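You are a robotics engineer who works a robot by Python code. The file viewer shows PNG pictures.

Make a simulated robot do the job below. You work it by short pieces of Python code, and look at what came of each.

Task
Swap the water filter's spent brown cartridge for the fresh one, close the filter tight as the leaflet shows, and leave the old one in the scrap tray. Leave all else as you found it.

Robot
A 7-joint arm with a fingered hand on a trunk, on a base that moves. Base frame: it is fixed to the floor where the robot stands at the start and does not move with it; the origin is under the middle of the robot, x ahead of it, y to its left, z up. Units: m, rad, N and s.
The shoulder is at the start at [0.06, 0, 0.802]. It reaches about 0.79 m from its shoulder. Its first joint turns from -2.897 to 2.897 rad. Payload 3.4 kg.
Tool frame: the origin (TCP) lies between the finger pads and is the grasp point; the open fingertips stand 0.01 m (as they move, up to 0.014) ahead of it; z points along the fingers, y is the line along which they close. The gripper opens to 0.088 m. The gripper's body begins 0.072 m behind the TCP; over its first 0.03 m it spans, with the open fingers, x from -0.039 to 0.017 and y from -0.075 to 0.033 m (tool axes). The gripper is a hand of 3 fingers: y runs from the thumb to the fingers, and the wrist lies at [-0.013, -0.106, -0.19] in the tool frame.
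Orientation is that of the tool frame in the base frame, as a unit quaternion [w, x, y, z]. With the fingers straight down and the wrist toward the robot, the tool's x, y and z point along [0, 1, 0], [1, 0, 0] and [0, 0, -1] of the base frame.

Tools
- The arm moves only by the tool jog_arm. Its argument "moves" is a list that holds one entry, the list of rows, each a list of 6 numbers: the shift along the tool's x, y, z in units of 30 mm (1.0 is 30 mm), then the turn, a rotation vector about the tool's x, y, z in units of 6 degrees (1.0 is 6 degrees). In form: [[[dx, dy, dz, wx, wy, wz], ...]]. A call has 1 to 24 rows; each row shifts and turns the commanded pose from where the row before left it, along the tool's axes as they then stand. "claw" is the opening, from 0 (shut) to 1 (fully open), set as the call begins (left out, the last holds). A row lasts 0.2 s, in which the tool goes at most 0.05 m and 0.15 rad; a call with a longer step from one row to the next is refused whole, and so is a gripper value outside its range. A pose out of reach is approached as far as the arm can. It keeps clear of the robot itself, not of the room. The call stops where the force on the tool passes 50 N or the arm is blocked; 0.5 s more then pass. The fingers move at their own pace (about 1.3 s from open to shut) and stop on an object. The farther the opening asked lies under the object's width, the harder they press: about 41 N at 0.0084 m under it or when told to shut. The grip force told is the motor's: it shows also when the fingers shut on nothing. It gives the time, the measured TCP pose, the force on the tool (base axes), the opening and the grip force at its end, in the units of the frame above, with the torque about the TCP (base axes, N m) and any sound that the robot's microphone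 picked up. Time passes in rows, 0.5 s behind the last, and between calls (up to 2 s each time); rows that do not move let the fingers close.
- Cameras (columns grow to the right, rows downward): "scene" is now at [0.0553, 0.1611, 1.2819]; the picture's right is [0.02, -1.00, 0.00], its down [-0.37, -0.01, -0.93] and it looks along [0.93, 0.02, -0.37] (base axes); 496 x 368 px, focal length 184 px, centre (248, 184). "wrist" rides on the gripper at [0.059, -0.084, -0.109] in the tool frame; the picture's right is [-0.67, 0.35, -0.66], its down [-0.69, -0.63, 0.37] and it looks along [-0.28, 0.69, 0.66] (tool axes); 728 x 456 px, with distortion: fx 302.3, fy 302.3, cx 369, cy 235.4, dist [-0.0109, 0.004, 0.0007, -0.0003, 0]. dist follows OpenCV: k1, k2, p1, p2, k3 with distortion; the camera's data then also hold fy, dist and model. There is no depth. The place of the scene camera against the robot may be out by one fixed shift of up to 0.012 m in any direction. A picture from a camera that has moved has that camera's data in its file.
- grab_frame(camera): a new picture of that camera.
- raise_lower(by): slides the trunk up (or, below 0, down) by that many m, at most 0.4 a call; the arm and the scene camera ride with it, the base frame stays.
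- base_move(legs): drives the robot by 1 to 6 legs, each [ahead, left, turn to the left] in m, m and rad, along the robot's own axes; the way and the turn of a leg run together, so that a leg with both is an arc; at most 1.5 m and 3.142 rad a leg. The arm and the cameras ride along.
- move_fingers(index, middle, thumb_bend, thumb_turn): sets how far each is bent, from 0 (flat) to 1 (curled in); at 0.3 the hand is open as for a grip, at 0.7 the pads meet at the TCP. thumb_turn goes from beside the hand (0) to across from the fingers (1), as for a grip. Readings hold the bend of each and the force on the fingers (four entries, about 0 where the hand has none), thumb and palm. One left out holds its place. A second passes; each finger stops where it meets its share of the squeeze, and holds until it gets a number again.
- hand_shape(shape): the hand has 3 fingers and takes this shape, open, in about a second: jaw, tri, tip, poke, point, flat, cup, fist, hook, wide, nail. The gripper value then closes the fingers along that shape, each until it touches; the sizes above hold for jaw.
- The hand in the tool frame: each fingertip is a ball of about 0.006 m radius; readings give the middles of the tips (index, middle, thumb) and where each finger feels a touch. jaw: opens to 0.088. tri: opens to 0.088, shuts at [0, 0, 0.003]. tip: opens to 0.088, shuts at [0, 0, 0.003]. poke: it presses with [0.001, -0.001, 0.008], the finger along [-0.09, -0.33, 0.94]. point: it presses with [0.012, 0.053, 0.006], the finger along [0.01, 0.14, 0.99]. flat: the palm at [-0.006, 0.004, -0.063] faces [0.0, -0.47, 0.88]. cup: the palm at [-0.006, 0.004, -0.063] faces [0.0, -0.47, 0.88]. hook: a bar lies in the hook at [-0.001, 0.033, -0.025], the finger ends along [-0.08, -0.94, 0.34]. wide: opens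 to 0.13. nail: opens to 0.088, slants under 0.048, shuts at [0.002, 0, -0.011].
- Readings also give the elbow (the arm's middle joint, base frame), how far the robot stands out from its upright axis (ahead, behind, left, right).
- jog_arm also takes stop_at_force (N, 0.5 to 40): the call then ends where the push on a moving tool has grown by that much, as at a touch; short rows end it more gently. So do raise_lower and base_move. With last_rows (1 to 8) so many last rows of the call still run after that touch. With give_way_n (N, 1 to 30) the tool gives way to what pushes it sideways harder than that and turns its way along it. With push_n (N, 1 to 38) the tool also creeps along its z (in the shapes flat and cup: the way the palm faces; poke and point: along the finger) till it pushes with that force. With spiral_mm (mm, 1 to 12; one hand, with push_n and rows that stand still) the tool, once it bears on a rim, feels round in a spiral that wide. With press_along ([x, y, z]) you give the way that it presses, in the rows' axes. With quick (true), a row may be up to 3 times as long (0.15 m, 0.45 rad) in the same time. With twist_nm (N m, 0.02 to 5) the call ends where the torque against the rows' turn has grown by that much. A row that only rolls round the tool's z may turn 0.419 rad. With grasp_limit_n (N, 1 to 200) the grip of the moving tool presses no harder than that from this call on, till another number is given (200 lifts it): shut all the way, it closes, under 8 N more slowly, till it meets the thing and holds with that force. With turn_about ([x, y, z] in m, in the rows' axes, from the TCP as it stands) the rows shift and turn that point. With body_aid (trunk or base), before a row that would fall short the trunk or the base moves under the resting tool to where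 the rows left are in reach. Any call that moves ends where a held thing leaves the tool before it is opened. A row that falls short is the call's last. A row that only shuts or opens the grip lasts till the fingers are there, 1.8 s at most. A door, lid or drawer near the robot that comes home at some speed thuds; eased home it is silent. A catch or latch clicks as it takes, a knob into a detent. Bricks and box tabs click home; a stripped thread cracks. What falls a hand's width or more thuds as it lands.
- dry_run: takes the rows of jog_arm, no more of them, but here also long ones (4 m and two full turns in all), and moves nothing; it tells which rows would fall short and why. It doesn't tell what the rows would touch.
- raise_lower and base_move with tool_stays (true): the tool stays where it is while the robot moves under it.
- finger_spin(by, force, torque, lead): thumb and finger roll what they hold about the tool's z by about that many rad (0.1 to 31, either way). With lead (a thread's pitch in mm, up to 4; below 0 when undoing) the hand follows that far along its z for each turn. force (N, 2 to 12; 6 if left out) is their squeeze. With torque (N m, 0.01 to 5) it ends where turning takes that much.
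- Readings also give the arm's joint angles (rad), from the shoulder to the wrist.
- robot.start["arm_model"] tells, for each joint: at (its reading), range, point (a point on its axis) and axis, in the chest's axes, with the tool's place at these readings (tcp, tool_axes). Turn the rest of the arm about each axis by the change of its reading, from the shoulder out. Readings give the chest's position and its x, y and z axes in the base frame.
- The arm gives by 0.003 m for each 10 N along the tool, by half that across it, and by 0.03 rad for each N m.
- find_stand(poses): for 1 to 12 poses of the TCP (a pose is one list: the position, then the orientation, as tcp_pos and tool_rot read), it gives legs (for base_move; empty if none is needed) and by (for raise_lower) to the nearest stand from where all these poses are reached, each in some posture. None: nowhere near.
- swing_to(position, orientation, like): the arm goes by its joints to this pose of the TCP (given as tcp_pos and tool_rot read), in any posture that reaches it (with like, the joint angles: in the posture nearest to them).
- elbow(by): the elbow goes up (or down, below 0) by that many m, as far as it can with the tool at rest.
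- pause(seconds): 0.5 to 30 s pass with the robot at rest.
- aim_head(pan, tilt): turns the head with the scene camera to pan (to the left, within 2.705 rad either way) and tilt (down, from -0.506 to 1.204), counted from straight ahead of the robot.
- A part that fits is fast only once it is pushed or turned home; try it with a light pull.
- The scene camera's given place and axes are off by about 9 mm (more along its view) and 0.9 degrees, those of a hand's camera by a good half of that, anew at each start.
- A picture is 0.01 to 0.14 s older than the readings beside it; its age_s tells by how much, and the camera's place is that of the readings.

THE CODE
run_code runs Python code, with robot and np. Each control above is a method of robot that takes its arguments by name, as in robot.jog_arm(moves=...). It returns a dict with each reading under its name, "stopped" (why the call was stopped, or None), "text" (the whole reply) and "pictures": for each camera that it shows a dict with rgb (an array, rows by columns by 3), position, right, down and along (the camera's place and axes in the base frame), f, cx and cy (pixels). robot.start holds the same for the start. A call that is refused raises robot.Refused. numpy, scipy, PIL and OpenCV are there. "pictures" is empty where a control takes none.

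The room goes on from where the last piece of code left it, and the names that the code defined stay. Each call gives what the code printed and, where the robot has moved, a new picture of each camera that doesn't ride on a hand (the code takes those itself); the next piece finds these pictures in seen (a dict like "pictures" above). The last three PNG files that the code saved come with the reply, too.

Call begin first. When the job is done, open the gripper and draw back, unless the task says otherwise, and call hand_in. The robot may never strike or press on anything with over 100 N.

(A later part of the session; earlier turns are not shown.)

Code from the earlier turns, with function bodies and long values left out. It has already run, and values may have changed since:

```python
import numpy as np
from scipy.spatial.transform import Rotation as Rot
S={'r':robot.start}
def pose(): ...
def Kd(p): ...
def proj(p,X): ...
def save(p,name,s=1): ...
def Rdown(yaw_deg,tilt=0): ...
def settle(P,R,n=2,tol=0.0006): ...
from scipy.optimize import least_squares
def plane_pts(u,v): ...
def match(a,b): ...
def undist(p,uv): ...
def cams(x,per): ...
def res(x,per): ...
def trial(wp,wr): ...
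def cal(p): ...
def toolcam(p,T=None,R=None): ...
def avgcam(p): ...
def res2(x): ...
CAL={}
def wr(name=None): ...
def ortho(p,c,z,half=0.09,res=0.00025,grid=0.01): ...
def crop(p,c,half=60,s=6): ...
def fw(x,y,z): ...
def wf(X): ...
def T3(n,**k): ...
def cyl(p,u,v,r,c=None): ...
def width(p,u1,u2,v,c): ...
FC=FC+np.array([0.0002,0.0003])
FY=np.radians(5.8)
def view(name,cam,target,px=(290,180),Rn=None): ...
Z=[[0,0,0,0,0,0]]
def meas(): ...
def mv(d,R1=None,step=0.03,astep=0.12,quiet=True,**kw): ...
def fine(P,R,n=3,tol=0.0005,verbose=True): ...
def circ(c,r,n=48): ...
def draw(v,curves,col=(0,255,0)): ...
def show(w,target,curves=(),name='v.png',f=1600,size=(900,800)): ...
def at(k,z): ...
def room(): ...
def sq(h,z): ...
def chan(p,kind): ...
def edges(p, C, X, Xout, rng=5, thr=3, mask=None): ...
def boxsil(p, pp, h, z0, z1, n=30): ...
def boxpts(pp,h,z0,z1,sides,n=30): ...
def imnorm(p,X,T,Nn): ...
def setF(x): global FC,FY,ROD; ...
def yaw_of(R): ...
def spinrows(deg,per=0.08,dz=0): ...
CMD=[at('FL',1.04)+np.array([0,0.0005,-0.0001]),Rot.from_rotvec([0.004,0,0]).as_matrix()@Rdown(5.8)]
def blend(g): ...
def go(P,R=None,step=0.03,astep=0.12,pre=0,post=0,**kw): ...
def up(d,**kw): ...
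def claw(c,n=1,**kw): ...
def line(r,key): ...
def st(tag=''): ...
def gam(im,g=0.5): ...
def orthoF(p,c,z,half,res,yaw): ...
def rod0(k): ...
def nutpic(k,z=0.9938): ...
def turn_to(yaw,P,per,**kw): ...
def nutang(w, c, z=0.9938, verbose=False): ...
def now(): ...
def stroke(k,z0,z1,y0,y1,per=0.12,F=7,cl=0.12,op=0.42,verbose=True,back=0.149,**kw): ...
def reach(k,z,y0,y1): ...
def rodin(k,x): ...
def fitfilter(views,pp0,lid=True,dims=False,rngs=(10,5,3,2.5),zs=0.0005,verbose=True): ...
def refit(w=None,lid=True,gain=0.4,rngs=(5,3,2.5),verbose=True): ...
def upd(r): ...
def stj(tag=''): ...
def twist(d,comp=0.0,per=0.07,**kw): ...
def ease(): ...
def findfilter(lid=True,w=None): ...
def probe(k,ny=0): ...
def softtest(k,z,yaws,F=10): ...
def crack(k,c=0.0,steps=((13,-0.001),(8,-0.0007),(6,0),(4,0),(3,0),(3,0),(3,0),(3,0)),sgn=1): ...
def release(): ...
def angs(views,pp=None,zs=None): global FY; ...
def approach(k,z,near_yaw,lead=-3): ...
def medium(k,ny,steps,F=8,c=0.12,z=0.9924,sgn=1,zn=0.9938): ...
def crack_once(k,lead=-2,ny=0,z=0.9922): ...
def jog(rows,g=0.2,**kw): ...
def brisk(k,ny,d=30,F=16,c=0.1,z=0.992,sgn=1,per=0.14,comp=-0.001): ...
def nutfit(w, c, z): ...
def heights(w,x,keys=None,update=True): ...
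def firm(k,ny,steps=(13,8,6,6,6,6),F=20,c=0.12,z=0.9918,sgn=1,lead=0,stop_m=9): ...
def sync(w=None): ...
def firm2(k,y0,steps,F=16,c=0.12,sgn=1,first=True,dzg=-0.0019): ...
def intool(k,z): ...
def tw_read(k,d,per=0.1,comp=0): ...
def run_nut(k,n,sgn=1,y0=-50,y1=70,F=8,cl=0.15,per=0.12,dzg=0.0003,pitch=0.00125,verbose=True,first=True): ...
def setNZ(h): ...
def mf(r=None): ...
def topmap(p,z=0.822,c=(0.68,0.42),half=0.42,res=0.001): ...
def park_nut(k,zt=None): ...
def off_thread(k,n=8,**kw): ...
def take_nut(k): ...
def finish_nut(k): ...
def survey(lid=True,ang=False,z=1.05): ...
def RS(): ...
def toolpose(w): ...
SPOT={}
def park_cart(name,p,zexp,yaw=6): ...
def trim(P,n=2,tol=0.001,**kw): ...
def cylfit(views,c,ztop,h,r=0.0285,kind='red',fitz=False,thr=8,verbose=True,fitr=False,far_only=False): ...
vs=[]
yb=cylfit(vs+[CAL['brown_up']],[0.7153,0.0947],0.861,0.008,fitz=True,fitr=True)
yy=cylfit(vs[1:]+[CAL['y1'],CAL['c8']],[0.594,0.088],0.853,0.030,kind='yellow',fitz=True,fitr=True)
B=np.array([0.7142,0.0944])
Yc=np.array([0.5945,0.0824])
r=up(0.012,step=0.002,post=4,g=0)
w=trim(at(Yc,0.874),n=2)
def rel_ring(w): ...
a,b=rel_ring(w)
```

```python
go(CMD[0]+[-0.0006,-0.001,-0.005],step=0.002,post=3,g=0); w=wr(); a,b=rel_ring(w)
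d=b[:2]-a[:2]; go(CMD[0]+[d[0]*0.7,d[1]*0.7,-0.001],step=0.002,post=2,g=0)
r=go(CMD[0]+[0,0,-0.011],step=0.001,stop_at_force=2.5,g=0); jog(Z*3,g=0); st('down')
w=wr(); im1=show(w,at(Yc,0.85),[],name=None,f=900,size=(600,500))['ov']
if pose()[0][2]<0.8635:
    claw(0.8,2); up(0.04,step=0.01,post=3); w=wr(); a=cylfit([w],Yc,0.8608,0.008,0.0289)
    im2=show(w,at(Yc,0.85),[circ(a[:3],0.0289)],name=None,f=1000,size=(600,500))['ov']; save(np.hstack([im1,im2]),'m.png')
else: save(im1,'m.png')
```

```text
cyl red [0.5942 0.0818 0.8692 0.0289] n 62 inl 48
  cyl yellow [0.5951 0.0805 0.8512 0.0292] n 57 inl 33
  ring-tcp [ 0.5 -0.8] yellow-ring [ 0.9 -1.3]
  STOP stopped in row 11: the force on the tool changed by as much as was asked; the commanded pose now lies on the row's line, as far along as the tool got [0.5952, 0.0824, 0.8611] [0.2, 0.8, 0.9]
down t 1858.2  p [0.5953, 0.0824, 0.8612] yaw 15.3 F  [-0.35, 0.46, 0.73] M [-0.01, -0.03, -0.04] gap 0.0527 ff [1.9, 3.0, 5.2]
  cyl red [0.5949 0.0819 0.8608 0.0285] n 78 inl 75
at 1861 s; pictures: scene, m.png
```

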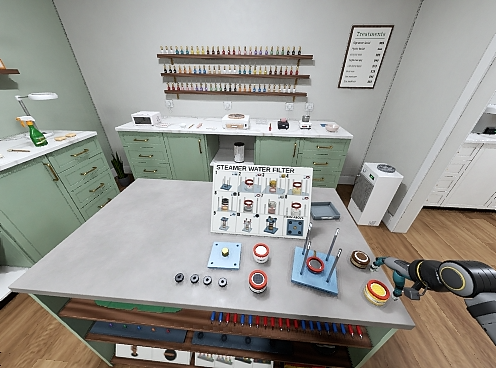

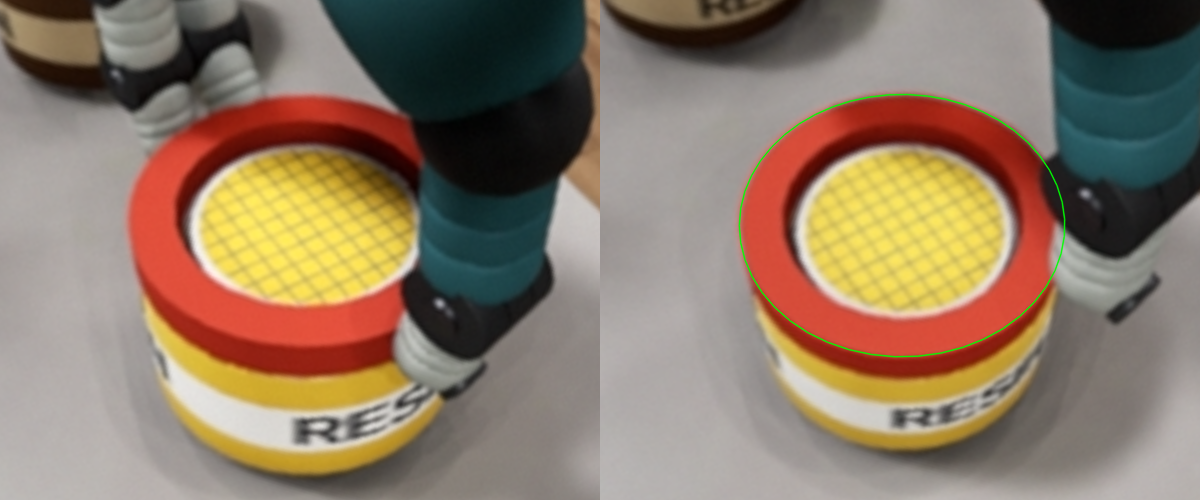

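```python
go(at(CMD[0],1.05),step=0.035)
w,x=survey(lid=False); go(fw(-0.02,-0.02,1.03),Rdown(20),post=4); w2=wr()
x=fitfilter([w,w2],[*FC,FY],lid=False,rngs=(5,3,2.5)); setF(x)
r1=cylfit([w,w2],FC,0.856,0.008,0.0289,fitz=True)
im1=show(w2,fw(0,0,0.85),[circ(r1[:3],0.0289)],name=None,f=1200,size=(600,500))['ov']
Yc=np.array([0.5948,0.0821])
go(at(Yc,1.04),Rdown(15),step=0.03); go(at(Yc,0.885),step=0.03); go(at(Yc,0.848),step=0.008,post=2); trim(at(Yc,0.8462),n=3)
r=claw(0.4,4,grasp_limit_n=10); st('grip'); print(r['fingertips'])
up(0.01,step=0.003,post=3); st(); go(at(Yc,1.05),step=0.02); go(fw(0,0,1.045),RS(),step=0.018,astep=0.07,post=4); sync(); st()
w=wr(); P,R=toolpose(w); a=cylfit([w],P,P[2]+0.0146,0.008,0.0289); print('ring-tcp',((a[:2]-P[:2])*1000).round(1))
im2=show(w,fw(0,0,1.02),[circ(a[:3],0.0289)],name=None,f=600,size=(600,500))['ov']; save(np.hstack([im1,im2]),'m.png')
```

```text
(off cmd by [ 0.3 -1.  -4. ] )
filter [0.6476 0.2628] -6.76 dz 0.5 inl 108  from first [-31. -34.]
filter [0.6477 0.2626] yaw -6.78 dz 0.6 n 195 inl 176
  cyl red [0.6495 0.2623 0.8538 0.0289] n 168 inl 155
  trim 1 [ 0.7 -0.1  0.3]
grip t 1874.7  p [0.5944, 0.0825, 0.8468] yaw 14.8 F  [0.08, -0.32, 0.07] M [-0.02, 0.01, -0.02] gap 0.0535 ff [4.1, 4.8, 8.6]
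[[0.0076, 0.0323, 0.0045], [-0.0066, 0.0322, 0.0038], [-0.0002, -0.0313, 0.0031]]
 t 1876.2  p [0.5932, 0.0812, 0.8564] yaw 15.0 F  [0.31, -0.12, -1.08] M [0.01, 0.0, 0.0] gap 0.0535 ff [4.2, 4.7, 8.9]
 t 1881.8  p [0.6488, 0.262, 1.0474] yaw -16.7 F  [0.26, -0.25, -1.03] M [-0.03, 0.02, 0.02] gap 0.0535 ff [4.1, 4.7, 8.7]
  cyl red [0.6494 0.2628 1.0611 0.0289] n 54 inl 30
ring-tcp [0.4 0.3]
at 1882 s; pictures: scene, m.png
```

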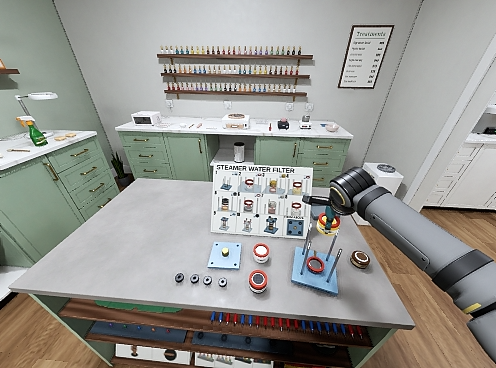

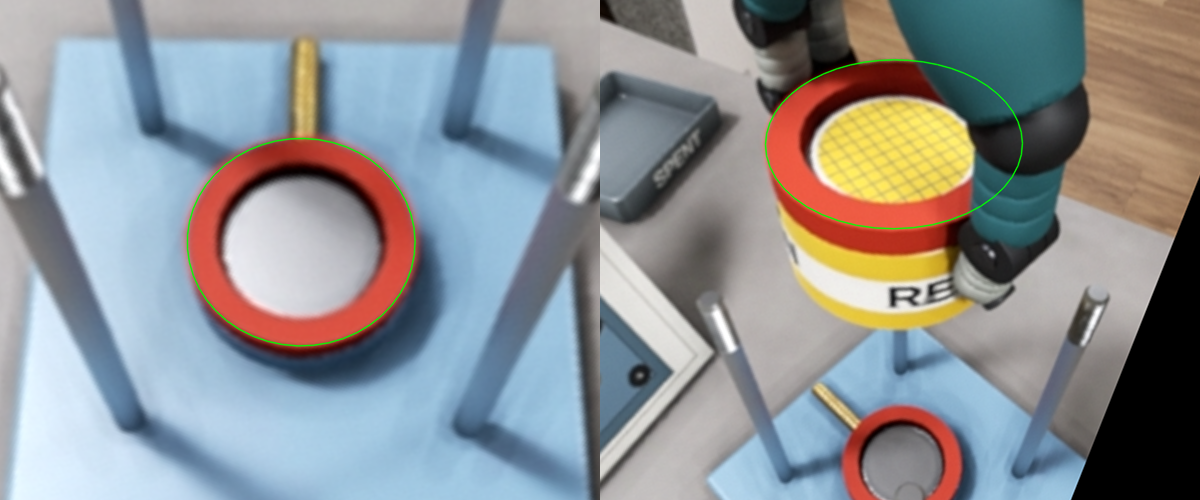

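```python
C0=np.array([0.6483,0.2624])
def seat(zs,c,off=(0,0)):
    c=np.array(c)-np.array(off)
    r=go(at(c,zs+0.035),step=0.008,stop_at_force=3)
    if r['stopped']: return r
    r=go(at(c,zs+0.009),step=0.004,stop_at_force=3,post=2)
    if r['stopped']: return r
    trim(at(c,zs+0.007),n=3,tol=0.0008); st('over')
    r=go(CMD[0]+[0,0,-0.013],step=0.001,stop_at_force=3.5,g=0); jog(Z*3,g=0); st('down'); p,R,w=meas(); print('  z - seat mm',round((p[2]-zs)*1000,1),'xy',((p[:2]-c)*1000).round(1))
    S['w']=w; return r
r=seat(0.8797,C0)
v=show(wr(),fw(0,0,0.865),[],f=1000,size=(700,600))
```

```text
trim 2 [ 0.  -0.5  0. ]
over t 1891.2  p [0.6483, 0.2626, 0.8869] yaw -16.7 F  [-0.14, -0.07, -1.36] M [0.03, -0.01, -0.03] gap 0.0535 ff [4.1, 4.7, 8.6]
  STOP stopped in row 8: the force on the tool changed by as much as was asked; the commanded pose now lies on the row's line, as far along as the tool got [0.6492, 0.2614, 0.8832] [-0.7, -0.6, 0.1]
down t 1893.9  p [0.6491, 0.2623, 0.8834] yaw -16.6 F  [-0.66, 0.17, -0.2] M [0.0, -0.01, 0.05] gap 0.0534 ff [4.1, 4.2, 8.2]
  z - seat mm 3.6 xy [ 1.  -0.2]
at 1894 s; pictures: scene, v.png
```

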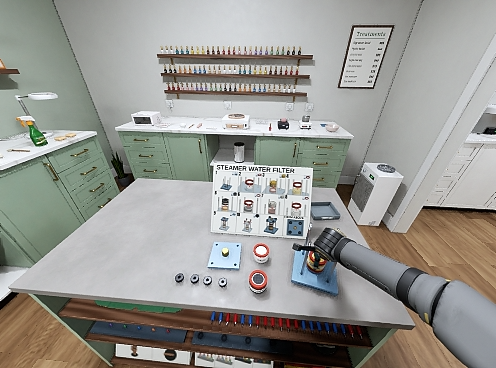

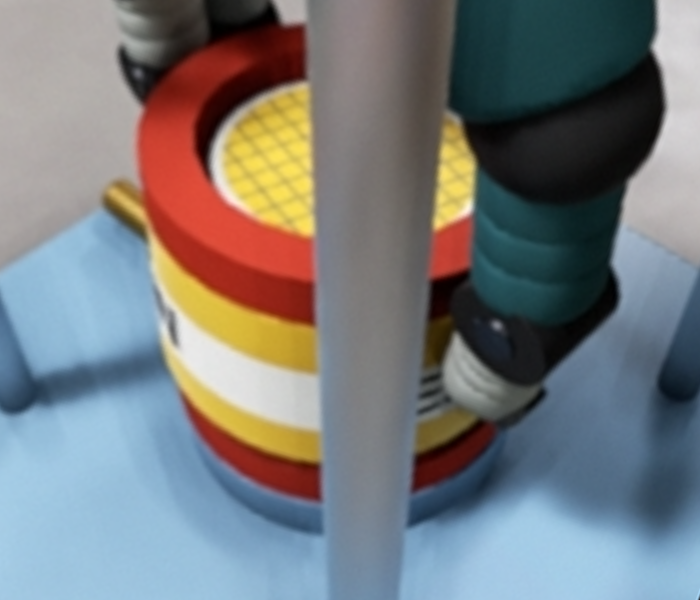

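```python
go(CMD[0]+[-0.0012,0,0.0005],step=0.001,post=2,g=0); st()
r=go(CMD[0]+[0,0,-0.007],step=0.001,stop_at_force=4,g=0); jog(Z*3,g=0); st('down'); p,R,w=meas(); print('  z - seat mm',round((p[2]-0.8797)*1000,1),'xy',((p[:2]-C0)*1000).round(1))
v=show(w,fw(0,0,0.865),[],f=1000,size=(700,600))
```

```text
t 1894.8  p [0.647, 0.2612, 0.8828] yaw -16.6 F  [-0.06, 0.15, -0.98] M [-0.02, 0.0, -0.03] gap 0.0534 ff [4.1, 4.4, 8.0]
  STOP stopped in row 6: the force on the tool changed by as much as was asked; the commanded pose now lies on the row's line, as far along as the tool got [0.6476, 0.2624, 0.8815] [-1.0, -0.2, 0.2]
down t 1897.2  p [0.6472, 0.2625, 0.8813] yaw -16.6 F  [-0.18, -0.24, 0.33] M [-0.05, -0.03, -0.02] gap 0.0531 ff [4.2, 4.8, 8.7]
  z - seat mm 1.4 xy [-1.2 -0.3]
at 1897 s; pictures: scene, v.png
```

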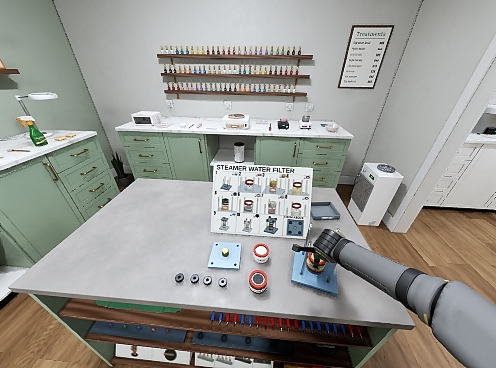

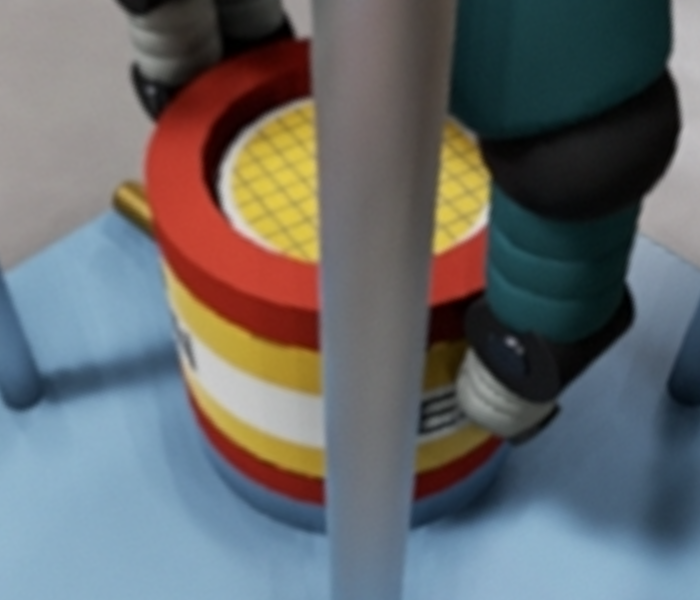

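```python
claw(0.78,2); st()
r=go(at(C0,0.93),step=0.006,stop_at_force=3); go(at(C0,1.03),step=0.015)
def check_stack(zt,tag):
    w,x=survey(lid=False); go(fw(-0.10,0.0,1.02),Rdown(np.degrees(FY)+25,12),post=4); w2=wr(tag)
    a=cylfit([w,w2],FC,zt,0.008,0.0289,fitz=True,far_only=True); print('  ring vs axis',((a[:2]-FC)*1000).round(1),'z',round((a[2]-zt)*1000,1))
    a=cylfit([w,w2],FC,zt,0.008,0.0289); print('  ring vs axis (z fixed)',((a[:2]-FC)*1000).round(1))
    save(np.hstack([show(q,fw(0,0,zt-0.025),[circ(at(a,zt),0.0289)],name=None,f=1300,size=(600,600))['ov'] for q in (w,w2)]),'m.png'); return a
a=check_stack(0.894,'st1')
```

```text
t 1898.6  p [0.6471, 0.2625, 0.8812] yaw -16.6 F  [-0.03, -0.04, 0.15] M [-0.01, -0.01, -0.01] gap 0.069 ff [0.0, 0.1, 0.0]
filter [0.6475 0.2615] -6.8 dz 0.1 inl 109  from first [-31. -35.]
  cyl red [0.6455 0.2632 0.8959 0.0289] n 94 inl 87
  ring vs axis [-2.1  1.1] z 1.9
  cyl red [0.6474 0.2625 0.894  0.0286] n 166 inl 115
  ring vs axis (z fixed) [-0.2  0.4]
at 1907 s; pictures: scene, m.png
```

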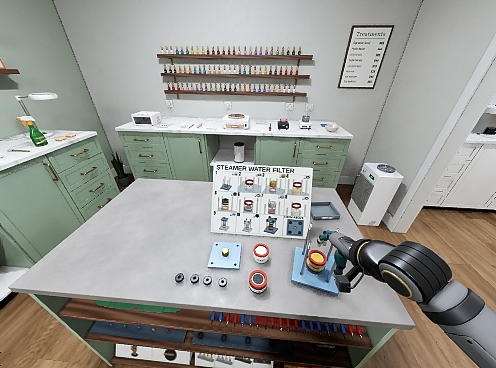

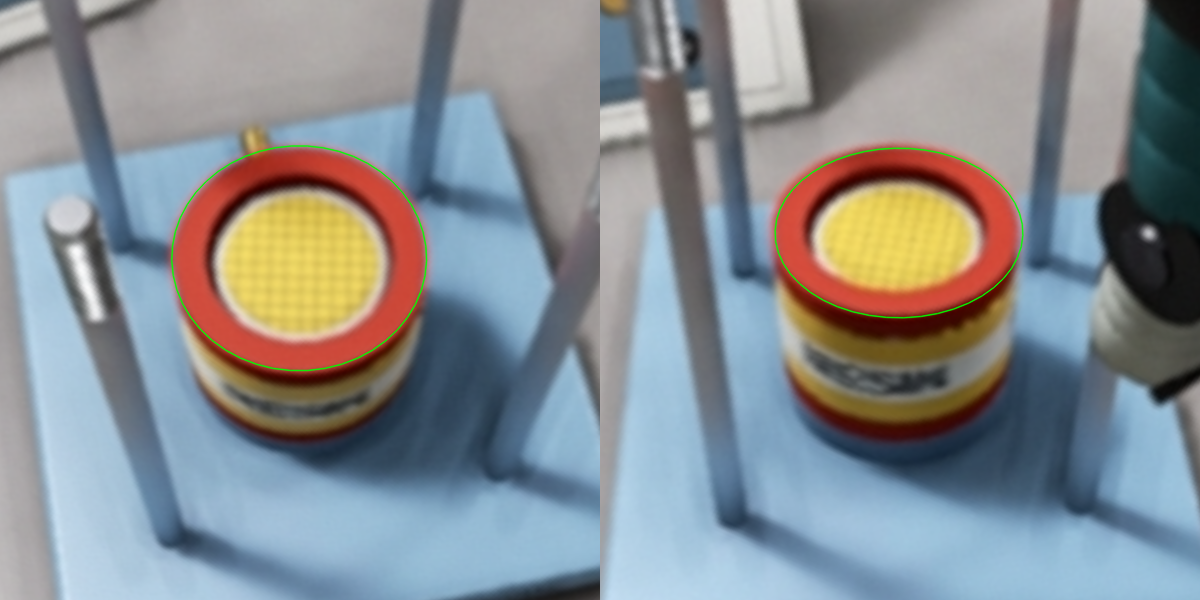

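```python
def pick_cart(name,zg):
    P0,R1=SPOT[name]
    go(at(CMD[0],1.05),step=0.03); go(at(P0,1.04),R1,step=0.03,claw=0.82); go(at(P0,0.895),step=0.03,post=4); w=wr(); sync(w)
    a=cylfit([w,CAL[name+'_up']],P0,0.8608,0.008,0.0289)
    go(at(a,zg+0.003),step=0.008,post=2); trim(at(a,zg),n=3,tol=0.0008)
    r=claw(0.4,4,grasp_limit_n=10); st('grip'); zg=meas()[0][2]
    up(0.01,step=0.003,post=3); st(); go(at(a,1.05),step=0.02); go(fw(0,0,1.05),RS(),step=0.018,astep=0.07,post=4); sync()
    w=wr(); P,R=toolpose(w); a=cylfit([w],P,P[2]+0.8608-zg,0.008,0.0289); off=a[:2]-P[:2]; print('ring-tcp',(off*1000).round(1),'zg',zg.round(4))
    return zg,off
zg,off=pick_cart('carbon',0.8424)
zs=0.9138+(zg-0.8424)
C0=np.array([0.6475,0.2624])
r=seat(zs,C0,np.clip(off,-0.001,0.001)*0.5)
v=show(wr(),fw(0,0,0.9),[],f=1000,size=(700,600))
```

```text
cyl red [0.553  0.4484 0.8608 0.0289] n 145 inl 114
  trim 3 [-0.   0.1  0.6]
grip t 1917.7  p [0.5523, 0.448, 0.8431] yaw 5.8 F  [-0.1, -0.07, 0.1] M [-0.01, 0.0, 0.0] gap 0.0514 ff [5.3, 3.9, 9.1]
 t 1919.4  p [0.5519, 0.4487, 0.8537] yaw 5.8 F  [-0.14, 0.53, -0.94] M [-0.02, 0.01, -0.01] gap 0.0514 ff [5.4, 3.7, 9.0]
  cyl red [0.6419 0.2571 1.0711 0.0289] n 33 inl 24
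ring-tcp [-7. -5.] zg 0.8416
  STOP stopped in row 9: the force on the tool changed by as much as was asked; the commanded pose now lies on the row's line, as far along as the tool got [0.65, 0.2634, 0.9237] [-0.7, 0.1, 0.0]
at 1932 s; pictures: scene, v.png
```

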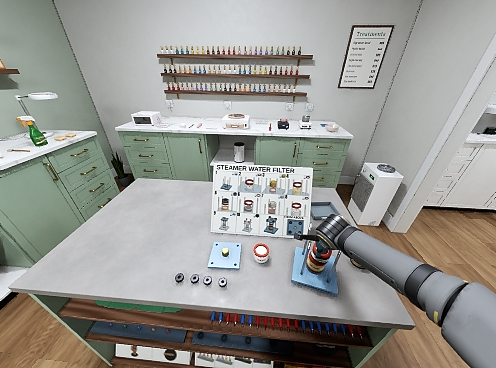

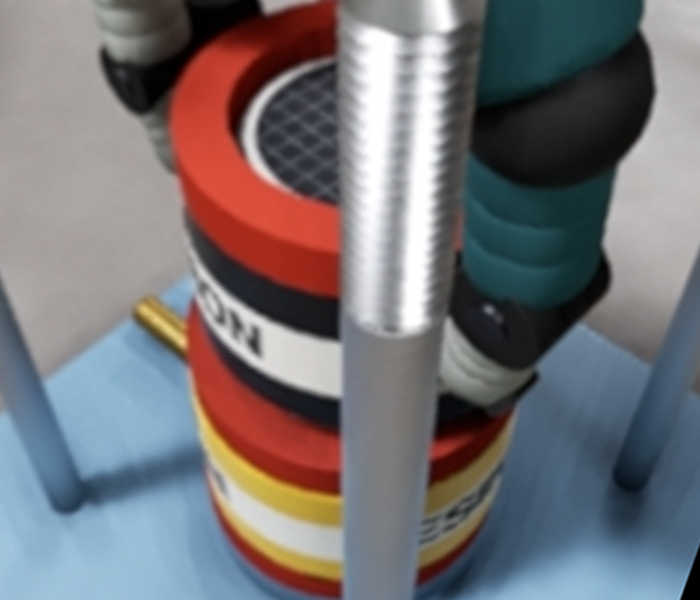

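```python
up(0.02,step=0.005,post=3); st(); print(S['r']['fingertips'])
w=wr()
def inhand(w,f=700,size=(600,520)):
    P,R=toolpose(w); return show(w,P,[circ(P+[0,0,0.0185],0.0289),circ(P+[0,0,-0.0195],0.0289)],name=None,f=f,size=size)['ov']
save(np.hstack([inhand(CAL['carb1']),inhand(w)]),'m.png')
```

```text
t 1933.8  p [0.6502, 0.2642, 0.9433] yaw -16.6 F  [0.28, -0.08, -0.79] M [-0.01, -0.03, -0.02] gap 0.0498 ff [3.5, 5.3, 8.5]
[[0.0079, 0.0277, 0.0034], [-0.0071, 0.0306, 0.0032], [0.0003, -0.0331, 0.0033]]
at 1934 s; pictures: scene, m.png
```

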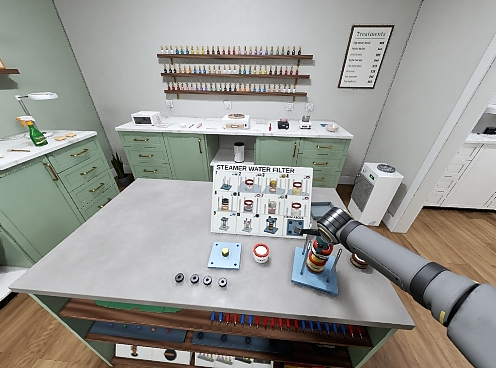

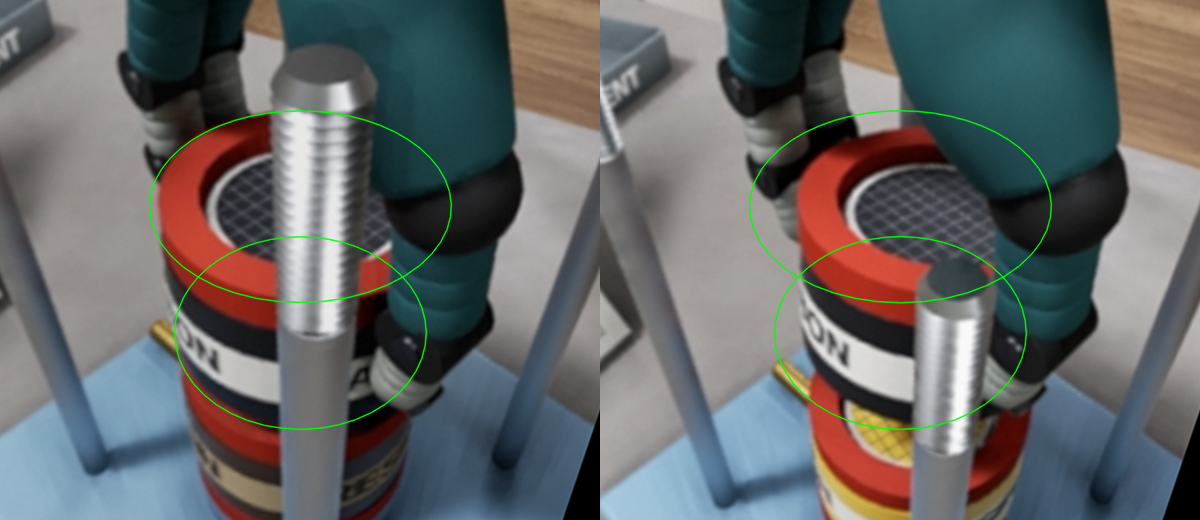

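```python
def ringpose(w,c0,ro=0.0289,ri=0.0208,h=0.008,verbose=True):
    C=chan(w,'red'); cam=w['position']; y=np.r_[c0,0,0]
    def model(y,th,kind):
        Rr=Rot.from_rotvec([y[3],y[4],0]).as_matrix(); d=np.c_[np.cos(th),np.sin(th),0*th]
        r=np.where(kind==2,ri,ro); z=np.where(kind==1,-h,0)
        return y[:3]+(d*r[:,None]+np.c_[0*th,0*th,z])@Rr.T
    for rng in (12,7,4,3):
        va=np.arctan2(y[1]-cam[1],y[0]-cam[0]); t1=va+np.radians(np.arange(-95,96,4.)); t2=va+np.pi+np.radians(np.arange(-65,66,3.))
        th=np.r_[t1,t2,t2]; kind=np.r_[0*t1,0*t2+1,0*t2+2].astype(int); X=model(y,th,kind); d=np.c_[np.cos(th),np.sin(th),0*th]
        n=imnorm(w,X,np.c_[-np.sin(th),np.cos(th),0*th],d*np.where(kind==2,-1,1)[:,None]); ok,u=edges(w,C,X,n,rng,thr=10)
        s=least_squares(lambda y: np.r_[((proj(w,model(y,th,kind))-u)*n).sum(1)[ok],y[3:]/0.3,(y[2]-c0[2])/0.002],y,loss='cauchy',f_scale=max(0.4,rng/6),x_scale=[.001]*3+[.02]*2); y=s.x
    if verbose: print('  ring',y[:3].round(4),'tilt deg',np.degrees(y[3:]).round(1),'inl',(np.abs(s.fun)<0.7).sum(),'of',len(s.fun))
    Rr=Rot.from_rotvec([y[3],y[4],0]).as_matrix(); return y[:3],Rr
P,R=toolpose(CAL['carb1']); c,Rr=ringpose(CAL['carb1'],P+[0,0,0.018]); print((R.T@(c-P)*1000).round(1))
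P,R=toolpose(w); c,Rr=ringpose(w,P+[-0.004,-0.006,0.018]); print((R.T@(c-P)*1000).round(1), 'bottom',(R.T@(c+Rr@[0,0,-0.038]-P)*1000).round(1))
v=show(w,P,[c+circ([0,0,0],0.0289)@Rr.T,c+circ([0,0,-0.038],0.0289)@Rr.T],f=800,size=(700,600))
```

```text
ring [0.6478 0.2607 0.9373] tilt deg [ 3.3 -4.2] inl 48 of 69
[ -1.3   0.1 -17.1]
  ring [0.645  0.2591 0.9595] tilt deg [ 7.7 -1.2] inl 45 of 67
[ -7.3  -3.9 -15.9] bottom [-2.2 -4.5 21.7]
at 1934 s; pictures: v.png
```

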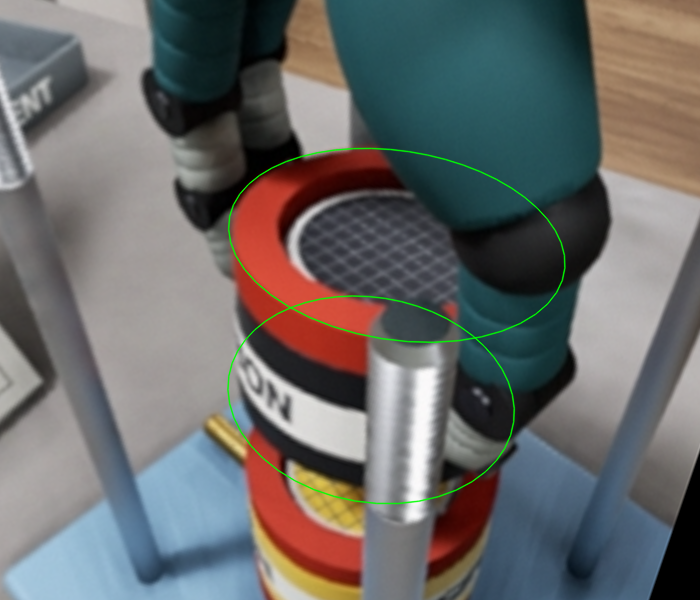

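```python
go(at(CMD[0],1.05),step=0.01); st()
p=[0.556,0.452]
go(at(p,1.045),Rdown(6),step=0.012,astep=0.05); st(); go(at(p,0.875),step=0.015); go(at(p,0.857),step=0.005,post=3); st()
r=go(at(p,0.836),step=0.0015,stop_at_force=2.5); jog(Z*3,g=0); st('down')
w=wr(); im1=inhand(w)
save(im1,'m.png')
```

```text
t 1936.5  p [0.6508, 0.2626, 1.0488] yaw -16.5 F [-0.3, -0.3, -1.8] M [0.01, 0.0, 0.04] gap 0.049 ff [3.7, 5.3, 8.7]
 t 1940.5  p [0.557, 0.4526, 1.0438] yaw 5.8 F [0.4, -0.3, -1.1] M [-0.03, 0.03, -0.03] gap 0.049 ff [3.6, 5.1, 8.3]
 t 1944.8  p [0.5574, 0.4525, 0.8567] yaw 5.8 F  [0.05, 0.09, -1.16] M [-0.01, -0.02, 0.01] gap 0.049 ff [3.3, 4.9, 8.4]
  STOP stopped in row 9: the force on the tool changed by as much as was asked; the commanded pose now lies on the row's line, as far along as the tool got [0.5578, 0.4511, 0.8478] [0.4, 0.1, 0.8]
down t 1947.8  p [0.5578, 0.4511, 0.8478] yaw 5.8 F  [0.41, 0.04, -0.28] M [-0.01, -0.04, 0.02] gap 0.049 ff [3.3, 5.5, 8.2]
at 1948 s; pictures: scene, m.png
```

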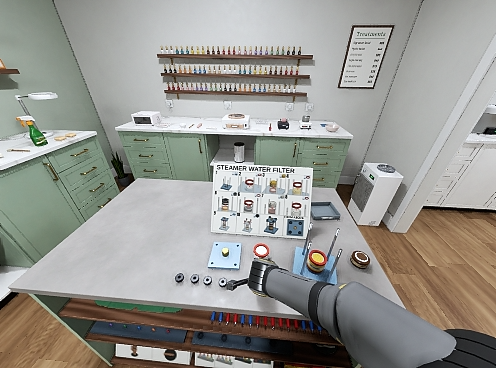

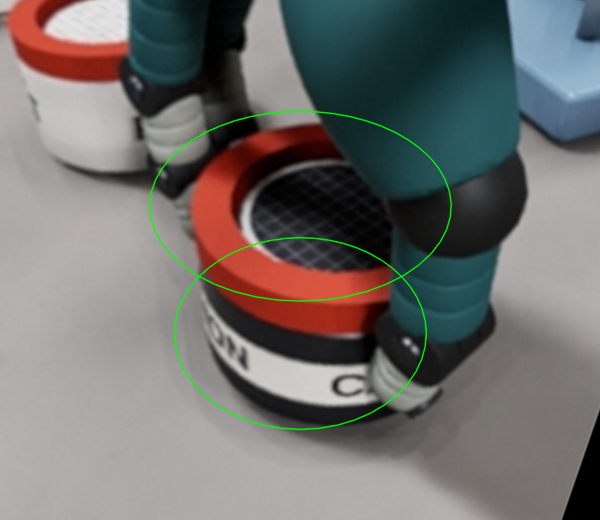

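```python
claw(0.4,2,grasp_limit_n=3); r=go(CMD[0]+[0,0,-0.004],step=0.001,stop_at_force=3,g=0); st()
claw(0.7,2); claw(0.88,1); up(0.05,step=0.01,post=4); w=wr('carbon_up'); a=cylfit([w],[0.555,0.446],0.8608,0.008,0.0289); c,Rr=ringpose(w,a[:3])
SPOT['carbon']=(at(a,0.8424),CMD[1].copy())
v=show(w,at(a,0.845),[circ(a[:3],0.0289)],f=900,size=(600,500))
```

```text
STOP stopped in row 4: the force on the tool changed by as much as was asked; the commanded pose now lies on the row's line, as far along as the tool got [0.556, 0.4521, 0.8443] [-0.7, 0.1, 0.4]
 t 1951.4 stopped in row 4: the force on the tool changed by as much as was asked; the commanded pose now lies on the row's line, as far along as the tool got p [0.556, 0.4521, 0.8443] yaw 5.8 F [-0.7, 0.1, 0.4] M [0.01, -0.01, -0.03] gap 0.0515 ff [0.8, 2.1, 2.7]
  cyl red [0.5556 0.4446 0.8608 0.0289] n 67 inl 62
  ring [0.5561 0.4443 0.8596] tilt deg [-0.1 -1.5] inl 114 of 122
at 1955 s; pictures: scene, v.png
```

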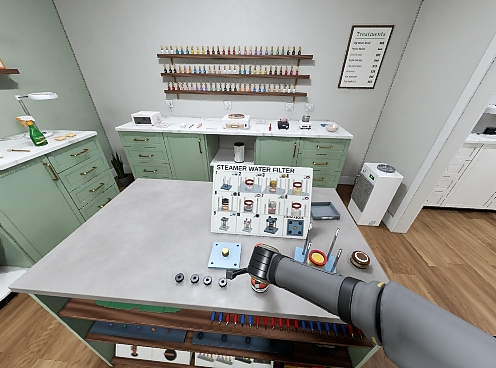

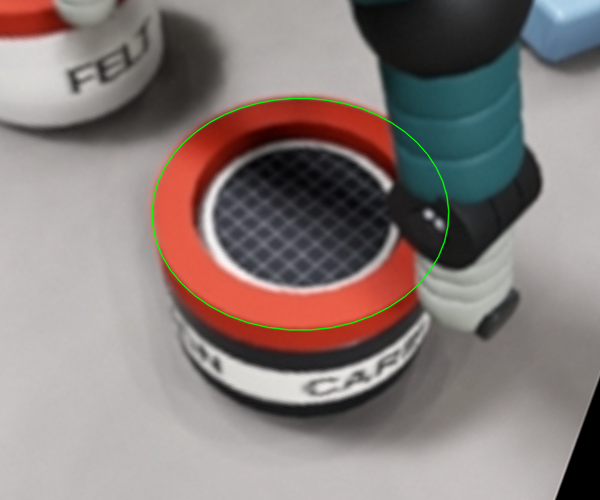

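```python
def inhand_pose(zg,tag=''):
    w=wr(); P,R=toolpose(w); c,Rr=ringpose(w,P+[0,0,0.8608-zg],verbose=False); a=cylfit([w],P,P[2]+0.8608-zg,0.008,0.0289,verbose=False)
    print('  ',tag,'ring in tool',(R.T@(c-P)*1000).round(1),'tilt',np.degrees(np.arccos(Rr[2,2])).round(1),'flatfit',(R.T@(a[:3]-P)*1000).round(1),S['r']['fingertips'][0][1],S['r']['joint angles']); return w,a[:2]-P[:2]
def pick_cart(name,zg,F=12):
    P0,R1=SPOT[name]
    if np.linalg.norm(CMD[0][:2]-P0[:2])>0.02:
        go(at(CMD[0],1.05),step=0.03); go(at(P0,1.04),R1,step=0.03,claw=0.82)
    go(at(P0,0.895),step=0.03,post=4,claw=0.82); w=wr(); sync(w)
    a=cylfit([w,CAL[name+'_up']],P0,0.8608,0.008,0.0289)
    go(at(a,zg+0.003),step=0.008,post=2); trim(at(a,zg),n=3,tol=0.0008)
    r=claw(0.4,4,grasp_limit_n=F); st('grip'); zg=meas()[0][2]; inhand_pose(zg,'grip')
    up(0.01,step=0.003,post=3); go(at(a,1.055),step=0.012); inhand_pose(zg,'up')
    go(fw(0,0,1.055),RS(),step=0.012,astep=0.05,post=4); sync()
    w,off=inhand_pose(zg,'over')
    return zg,off,w
zg,off,w=pick_cart('carbon',0.8462); save(inhand(w),'m.png')
```

```text
cyl red [0.5556 0.445  0.8608 0.0289] n 146 inl 124
  trim 3 [-0.1  1.3  1.1]
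grip t 1962.1  p [0.556, 0.4437, 0.8451] yaw 5.8 F  [0.15, 0.21, 0.15] M [-0.01, 0.0, 0.0] gap 0.0526 ff [6.1, 5.4, 11.0]
   grip ring in tool [ -0.4  -1.3 -15.4] tilt 1.6 flatfit [ -0.8  -1.9 -15.8] 0.0296 [1.513, 0.197, 2.089, 2.375, -1.114, 0.548, 1.436]
   up ring in tool [ -0.6  -1.1 -15.4] tilt 2.5 flatfit [ -0.9  -1.2 -15.8] 0.0294 [1.482, 0.496, 2.347, 1.854, -0.871, 1.257, 0.976]
   over ring in tool [ -0.3  -2.3 -16.3] tilt 3.3 flatfit [ -1.1  -2.5 -15.8] 0.0294 [1.634, 0.555, 2.042, 1.716, -0.976, 1.248, 0.873]
at 1972 s; pictures: scene, m.png
```

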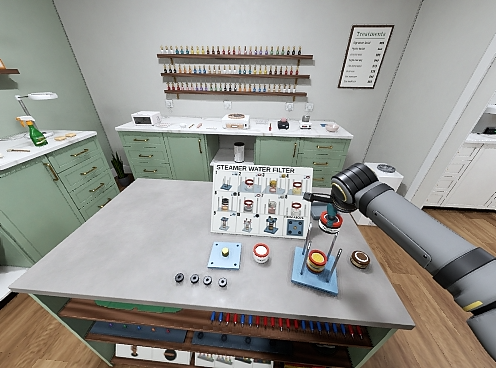

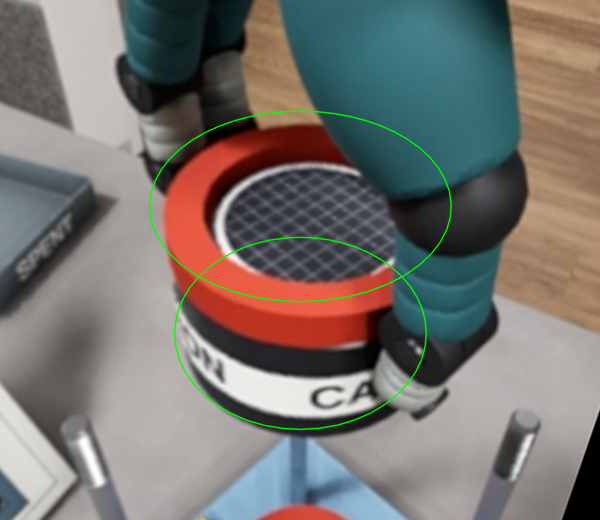

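```python
print(zg,S['r']['fingertips'])
off=(CMD[1]@np.array([-0.0005,-0.0018,0]))[:2]
zs=0.9138+(zg-0.8424)
r=seat(zs,C0,off)
v=show(wr(),fw(0,0,0.9),[],f=1000,size=(700,600))
```

```text
0.8449950185955108 [[0.008, 0.0294, 0.0031], [-0.0071, 0.0298, 0.0026], [0.0002, -0.034, 0.0029]]
  trim 3 [0.2 0.7 0.1]
over t 1981.1  p [0.6496, 0.2613, 0.9236] yaw -16.8 F  [0.0, 0.03, -1.66] M [-0.03, 0.0, 0.01] gap 0.0501 ff [6.0, 5.4, 11.6]
  STOP stopped in row 9: the force on the tool changed by as much as was asked; the commanded pose now lies on the row's line, as far along as the tool got [0.6486, 0.2638, 0.9174] [0.8, -0.4, 0.8]
down t 1984.2  p [0.6491, 0.2634, 0.9175] yaw -16.8 F  [-0.1, 0.03, 0.97] M [0.05, 0.01, 0.0] gap 0.0509 ff [5.7, 5.0, 11.6]
  z - seat mm 1.1 xy [-0.1  0.7]
at 1984 s; pictures: scene, v.png
```

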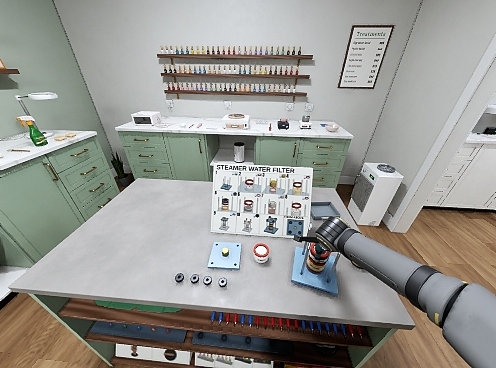

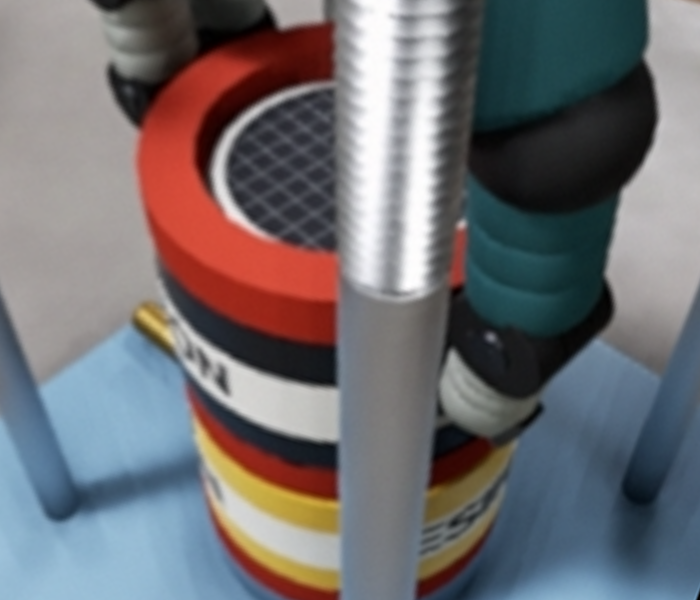

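```python
r=go(CMD[0]+[0,0,-0.005],step=0.0008,stop_at_force=4,g=0); jog(Z*3,g=0); st('down'); print(round((meas()[0][2]-zs)*1000,1))
claw(0.8,2); r=go(at(CMD[0],0.96),step=0.006,stop_at_force=3); go(at(C0,1.03),step=0.015)
a=check_stack(0.932,'st2'); ringpose(CAL['st2'],at(a,0.932));
```

```text
STOP stopped in row 5: the force on the tool changed by as much as was asked; the commanded pose now lies on the row's line, as far along as the tool got [0.6489, 0.2641, 0.9172] [0.0, 0.1, 0.1]
down t 1986.3  p [0.6487, 0.2636, 0.9172] yaw -16.8 F  [0.15, 0.47, 0.01] M [-0.03, 0.02, -0.01] gap 0.05 ff [6.3, 5.8, 11.7]
0.9
filter [0.6485 0.2619] -6.74 dz 0.1 inl 92  from first [-30. -35.]
  cyl red [0.6483 0.2624 0.9318 0.0289] n 94 inl 87
  ring vs axis [0.3 0.4] z -0.2
  cyl red [0.648  0.2625 0.932  0.0289] n 166 inl 135
  ring vs axis (z fixed) [-0.1  0.5]
  ring [0.6483 0.2626 0.9314] tilt deg [-0.4 -1.6] inl 99 of 139
at 1995 s; pictures: scene, m.png
```

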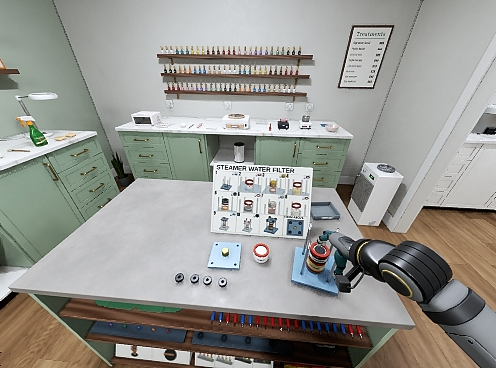

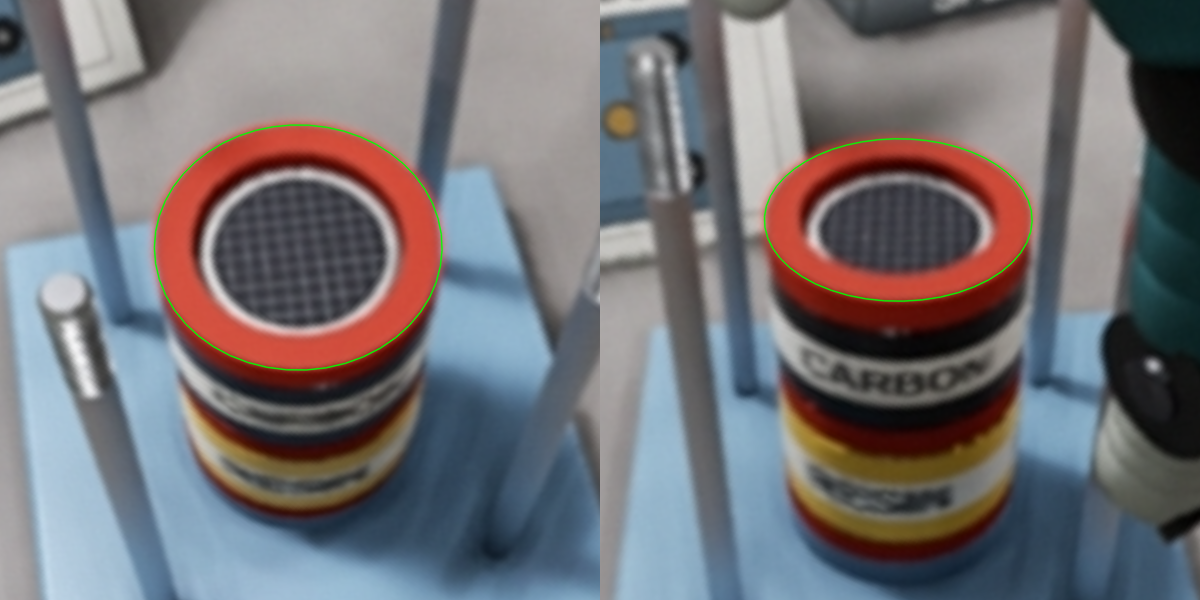

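```python
zg,off,w=pick_cart('felt',0.8462)
t=S['r']['fingertips']; oy=((t[0][1]+t[1][1])/2+0.0007+t[2][1])/2; print(t,oy,off)
P,R=toolpose(w); c,Rr=ringpose(w,P+[0,0,0.8608-zg]); o=R.T@(c-P)
if np.linalg.norm(o[:2])<0.004 and np.degrees(np.arccos(Rr[2,2]))<5.5:
    off=(CMD[1]@np.array([0.6*o[0],0.5*(oy+o[1]),0]))[:2]; zs=0.9508+(zg-0.8412); C0=np.array([0.6481,0.2624])
    r=seat(zs,C0,off)
v=show(wr(),fw(0,0,0.94),[],f=900,size=(700,600))
```

```text
(off cmd by [-2.5  1.6 -4.6] )
  resync [-1.4  1.6 -3.2]
  cyl red [0.6649 0.4543 0.8608 0.0284] n 147 inl 131
  trim 2 [-0.5  0.2  0.4]
grip t 2005.9  p [0.6658, 0.4543, 0.8463] yaw 6.0 F  [-0.16, -0.07, 0.1] M [-0.03, 0.02, -0.02] gap 0.0509 ff [5.7, 5.9, 11.3]
   grip ring in tool [-3.4  6.  -7. ] tilt 7.0 flatfit [ -0.5  -1.  -15.2] 0.0304 [0.557, 0.442, 1.066, 1.963, -1.208, 0.637, 1.264]
  (off cmd by [ 1.4 -2.7  3.7] )
  (off cmd by [ 1.6 -2.6  3.3] )
   up ring in tool [-3.6  5.7 -6.8] tilt 7.7 flatfit [ -0.6  -1.3 -15.2] 0.0304 [0.805, 0.351, 1.473, 1.452, -0.757, 1.141, 0.712]
  (off cmd by [ 2.7 -4.4  0.3] )
  resync [ 2.9 -3.   0.6]
   over ring in tool [-2.8  5.9 -7.3] tilt 7.1 flatfit [  0.   -0.9 -15.2] 0.0304 [1.74, 0.447, 2.046, 1.703, -0.841, 1.169, 0.794]
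[[0.0071, 0.0304, 0.0027], [-0.007, 0.031, 0.0029], [0.0013, -0.0333, 0.0034]] -0.0009500000000000029 [-0.00082436  0.00023065]
  ring [0.6561 0.2541 1.0629] tilt deg [-0.1 -7.1] inl 79 of 103
at 2016 s; pictures: scene, v.png
```

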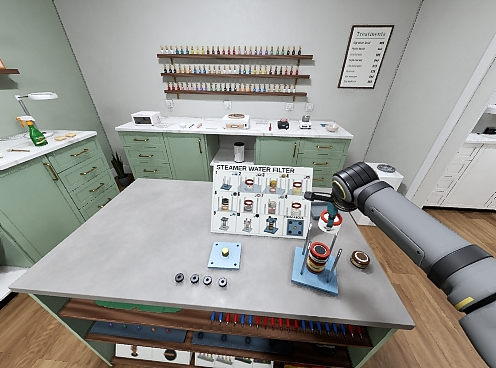

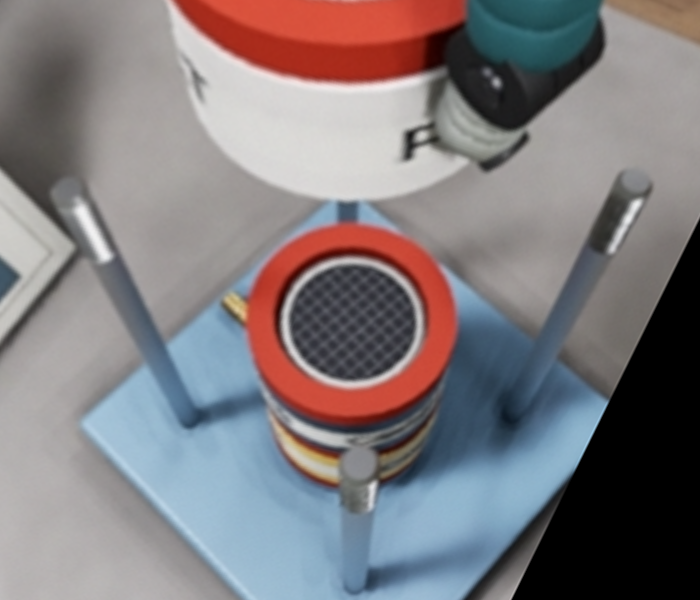

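```python
off=(CMD[1]@np.array([-0.0003,-0.001,0]))[:2]; zs=0.9508+(zg-0.8412); C0=np.array([0.6481,0.2624])
r=seat(zs,C0,off)
v=show(wr(),fw(0,0,0.94),[],f=900,size=(700,600))
```

```text
trim 3 [ 0.2 -1.5  0.2]
over t 2023.5  p [0.6487, 0.2638, 0.9622] yaw -16.7 F  [0.58, -0.14, -1.16] M [-0.01, 0.01, 0.0] gap 0.0503 ff [5.5, 5.9, 11.1]
  STOP stopped in row 9: the force on the tool changed by as much as was asked; the commanded pose now lies on the row's line, as far along as the tool got [0.6493, 0.2638, 0.9572] [0.4, 0.1, 0.3]
down t 2026.6  p [0.6491, 0.2639, 0.9572] yaw -16.7 F  [0.37, -0.11, 0.72] M [-0.01, -0.04, 0.03] gap 0.0513 ff [4.4, 6.7, 11.1]
  z - seat mm 2.5 xy [-0.7  1.7]
at 2027 s; pictures: scene, v.png
```

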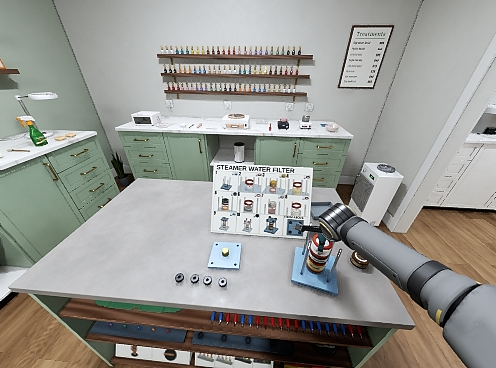

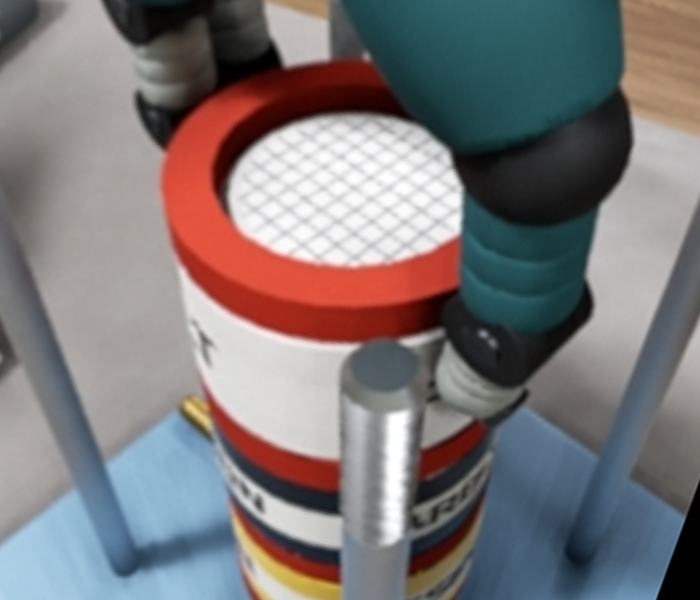

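```python
go(CMD[0]+[0.0004,-0.0017,0.0005],step=0.001,post=2,g=0); st()
r=go(CMD[0]+[0,0,-0.006],step=0.0008,stop_at_force=4,g=0); jog(Z*3,g=0); st('down'); p,R,w=meas(); print('  z - seat mm',round((p[2]-zs)*1000,1),'xy',((p[:2]-C0+off)*1000).round(1))
claw(0.8,2); r=go(at(CMD[0],1.0),step=0.006,stop_at_force=3); go(at(C0,1.035),step=0.015)
a=check_stack(0.970,'st3')
```

```text
t 2027.5  p [0.6497, 0.2626, 0.9575] yaw -16.7 F  [-0.07, 0.45, -1.2] M [-0.01, 0.04, 0.01] gap 0.0507 ff [4.5, 6.2, 11.3]
  STOP stopped in row 4: the force on the tool changed by as much as was asked; the commanded pose now lies on the row's line, as far along as the tool got [0.6489, 0.2624, 0.9565] [0.4, 1.4, 1.6]
down t 2029.5  p [0.6488, 0.2623, 0.9565] yaw -16.7 F  [-0.23, 0.56, 0.99] M [-0.03, -0.02, 0.04] gap 0.0506 ff [4.7, 6.3, 11.2]
  z - seat mm 2.0 xy [ 0.2 -0.2]
filter [0.6489 0.262 ] -6.73 dz 0.4 inl 90  from first [-30. -35.]
  cyl red [0.6524 0.2606 0.9689 0.0289] n 94 inl 79
  ring vs axis [ 4.  -1.4] z -1.1
  cyl red [0.6522 0.2605 0.9693 0.0289] n 166 inl 148
  ring vs axis (z fixed) [ 3.8 -1.5]
at 2038 s; pictures: scene, m.png
```

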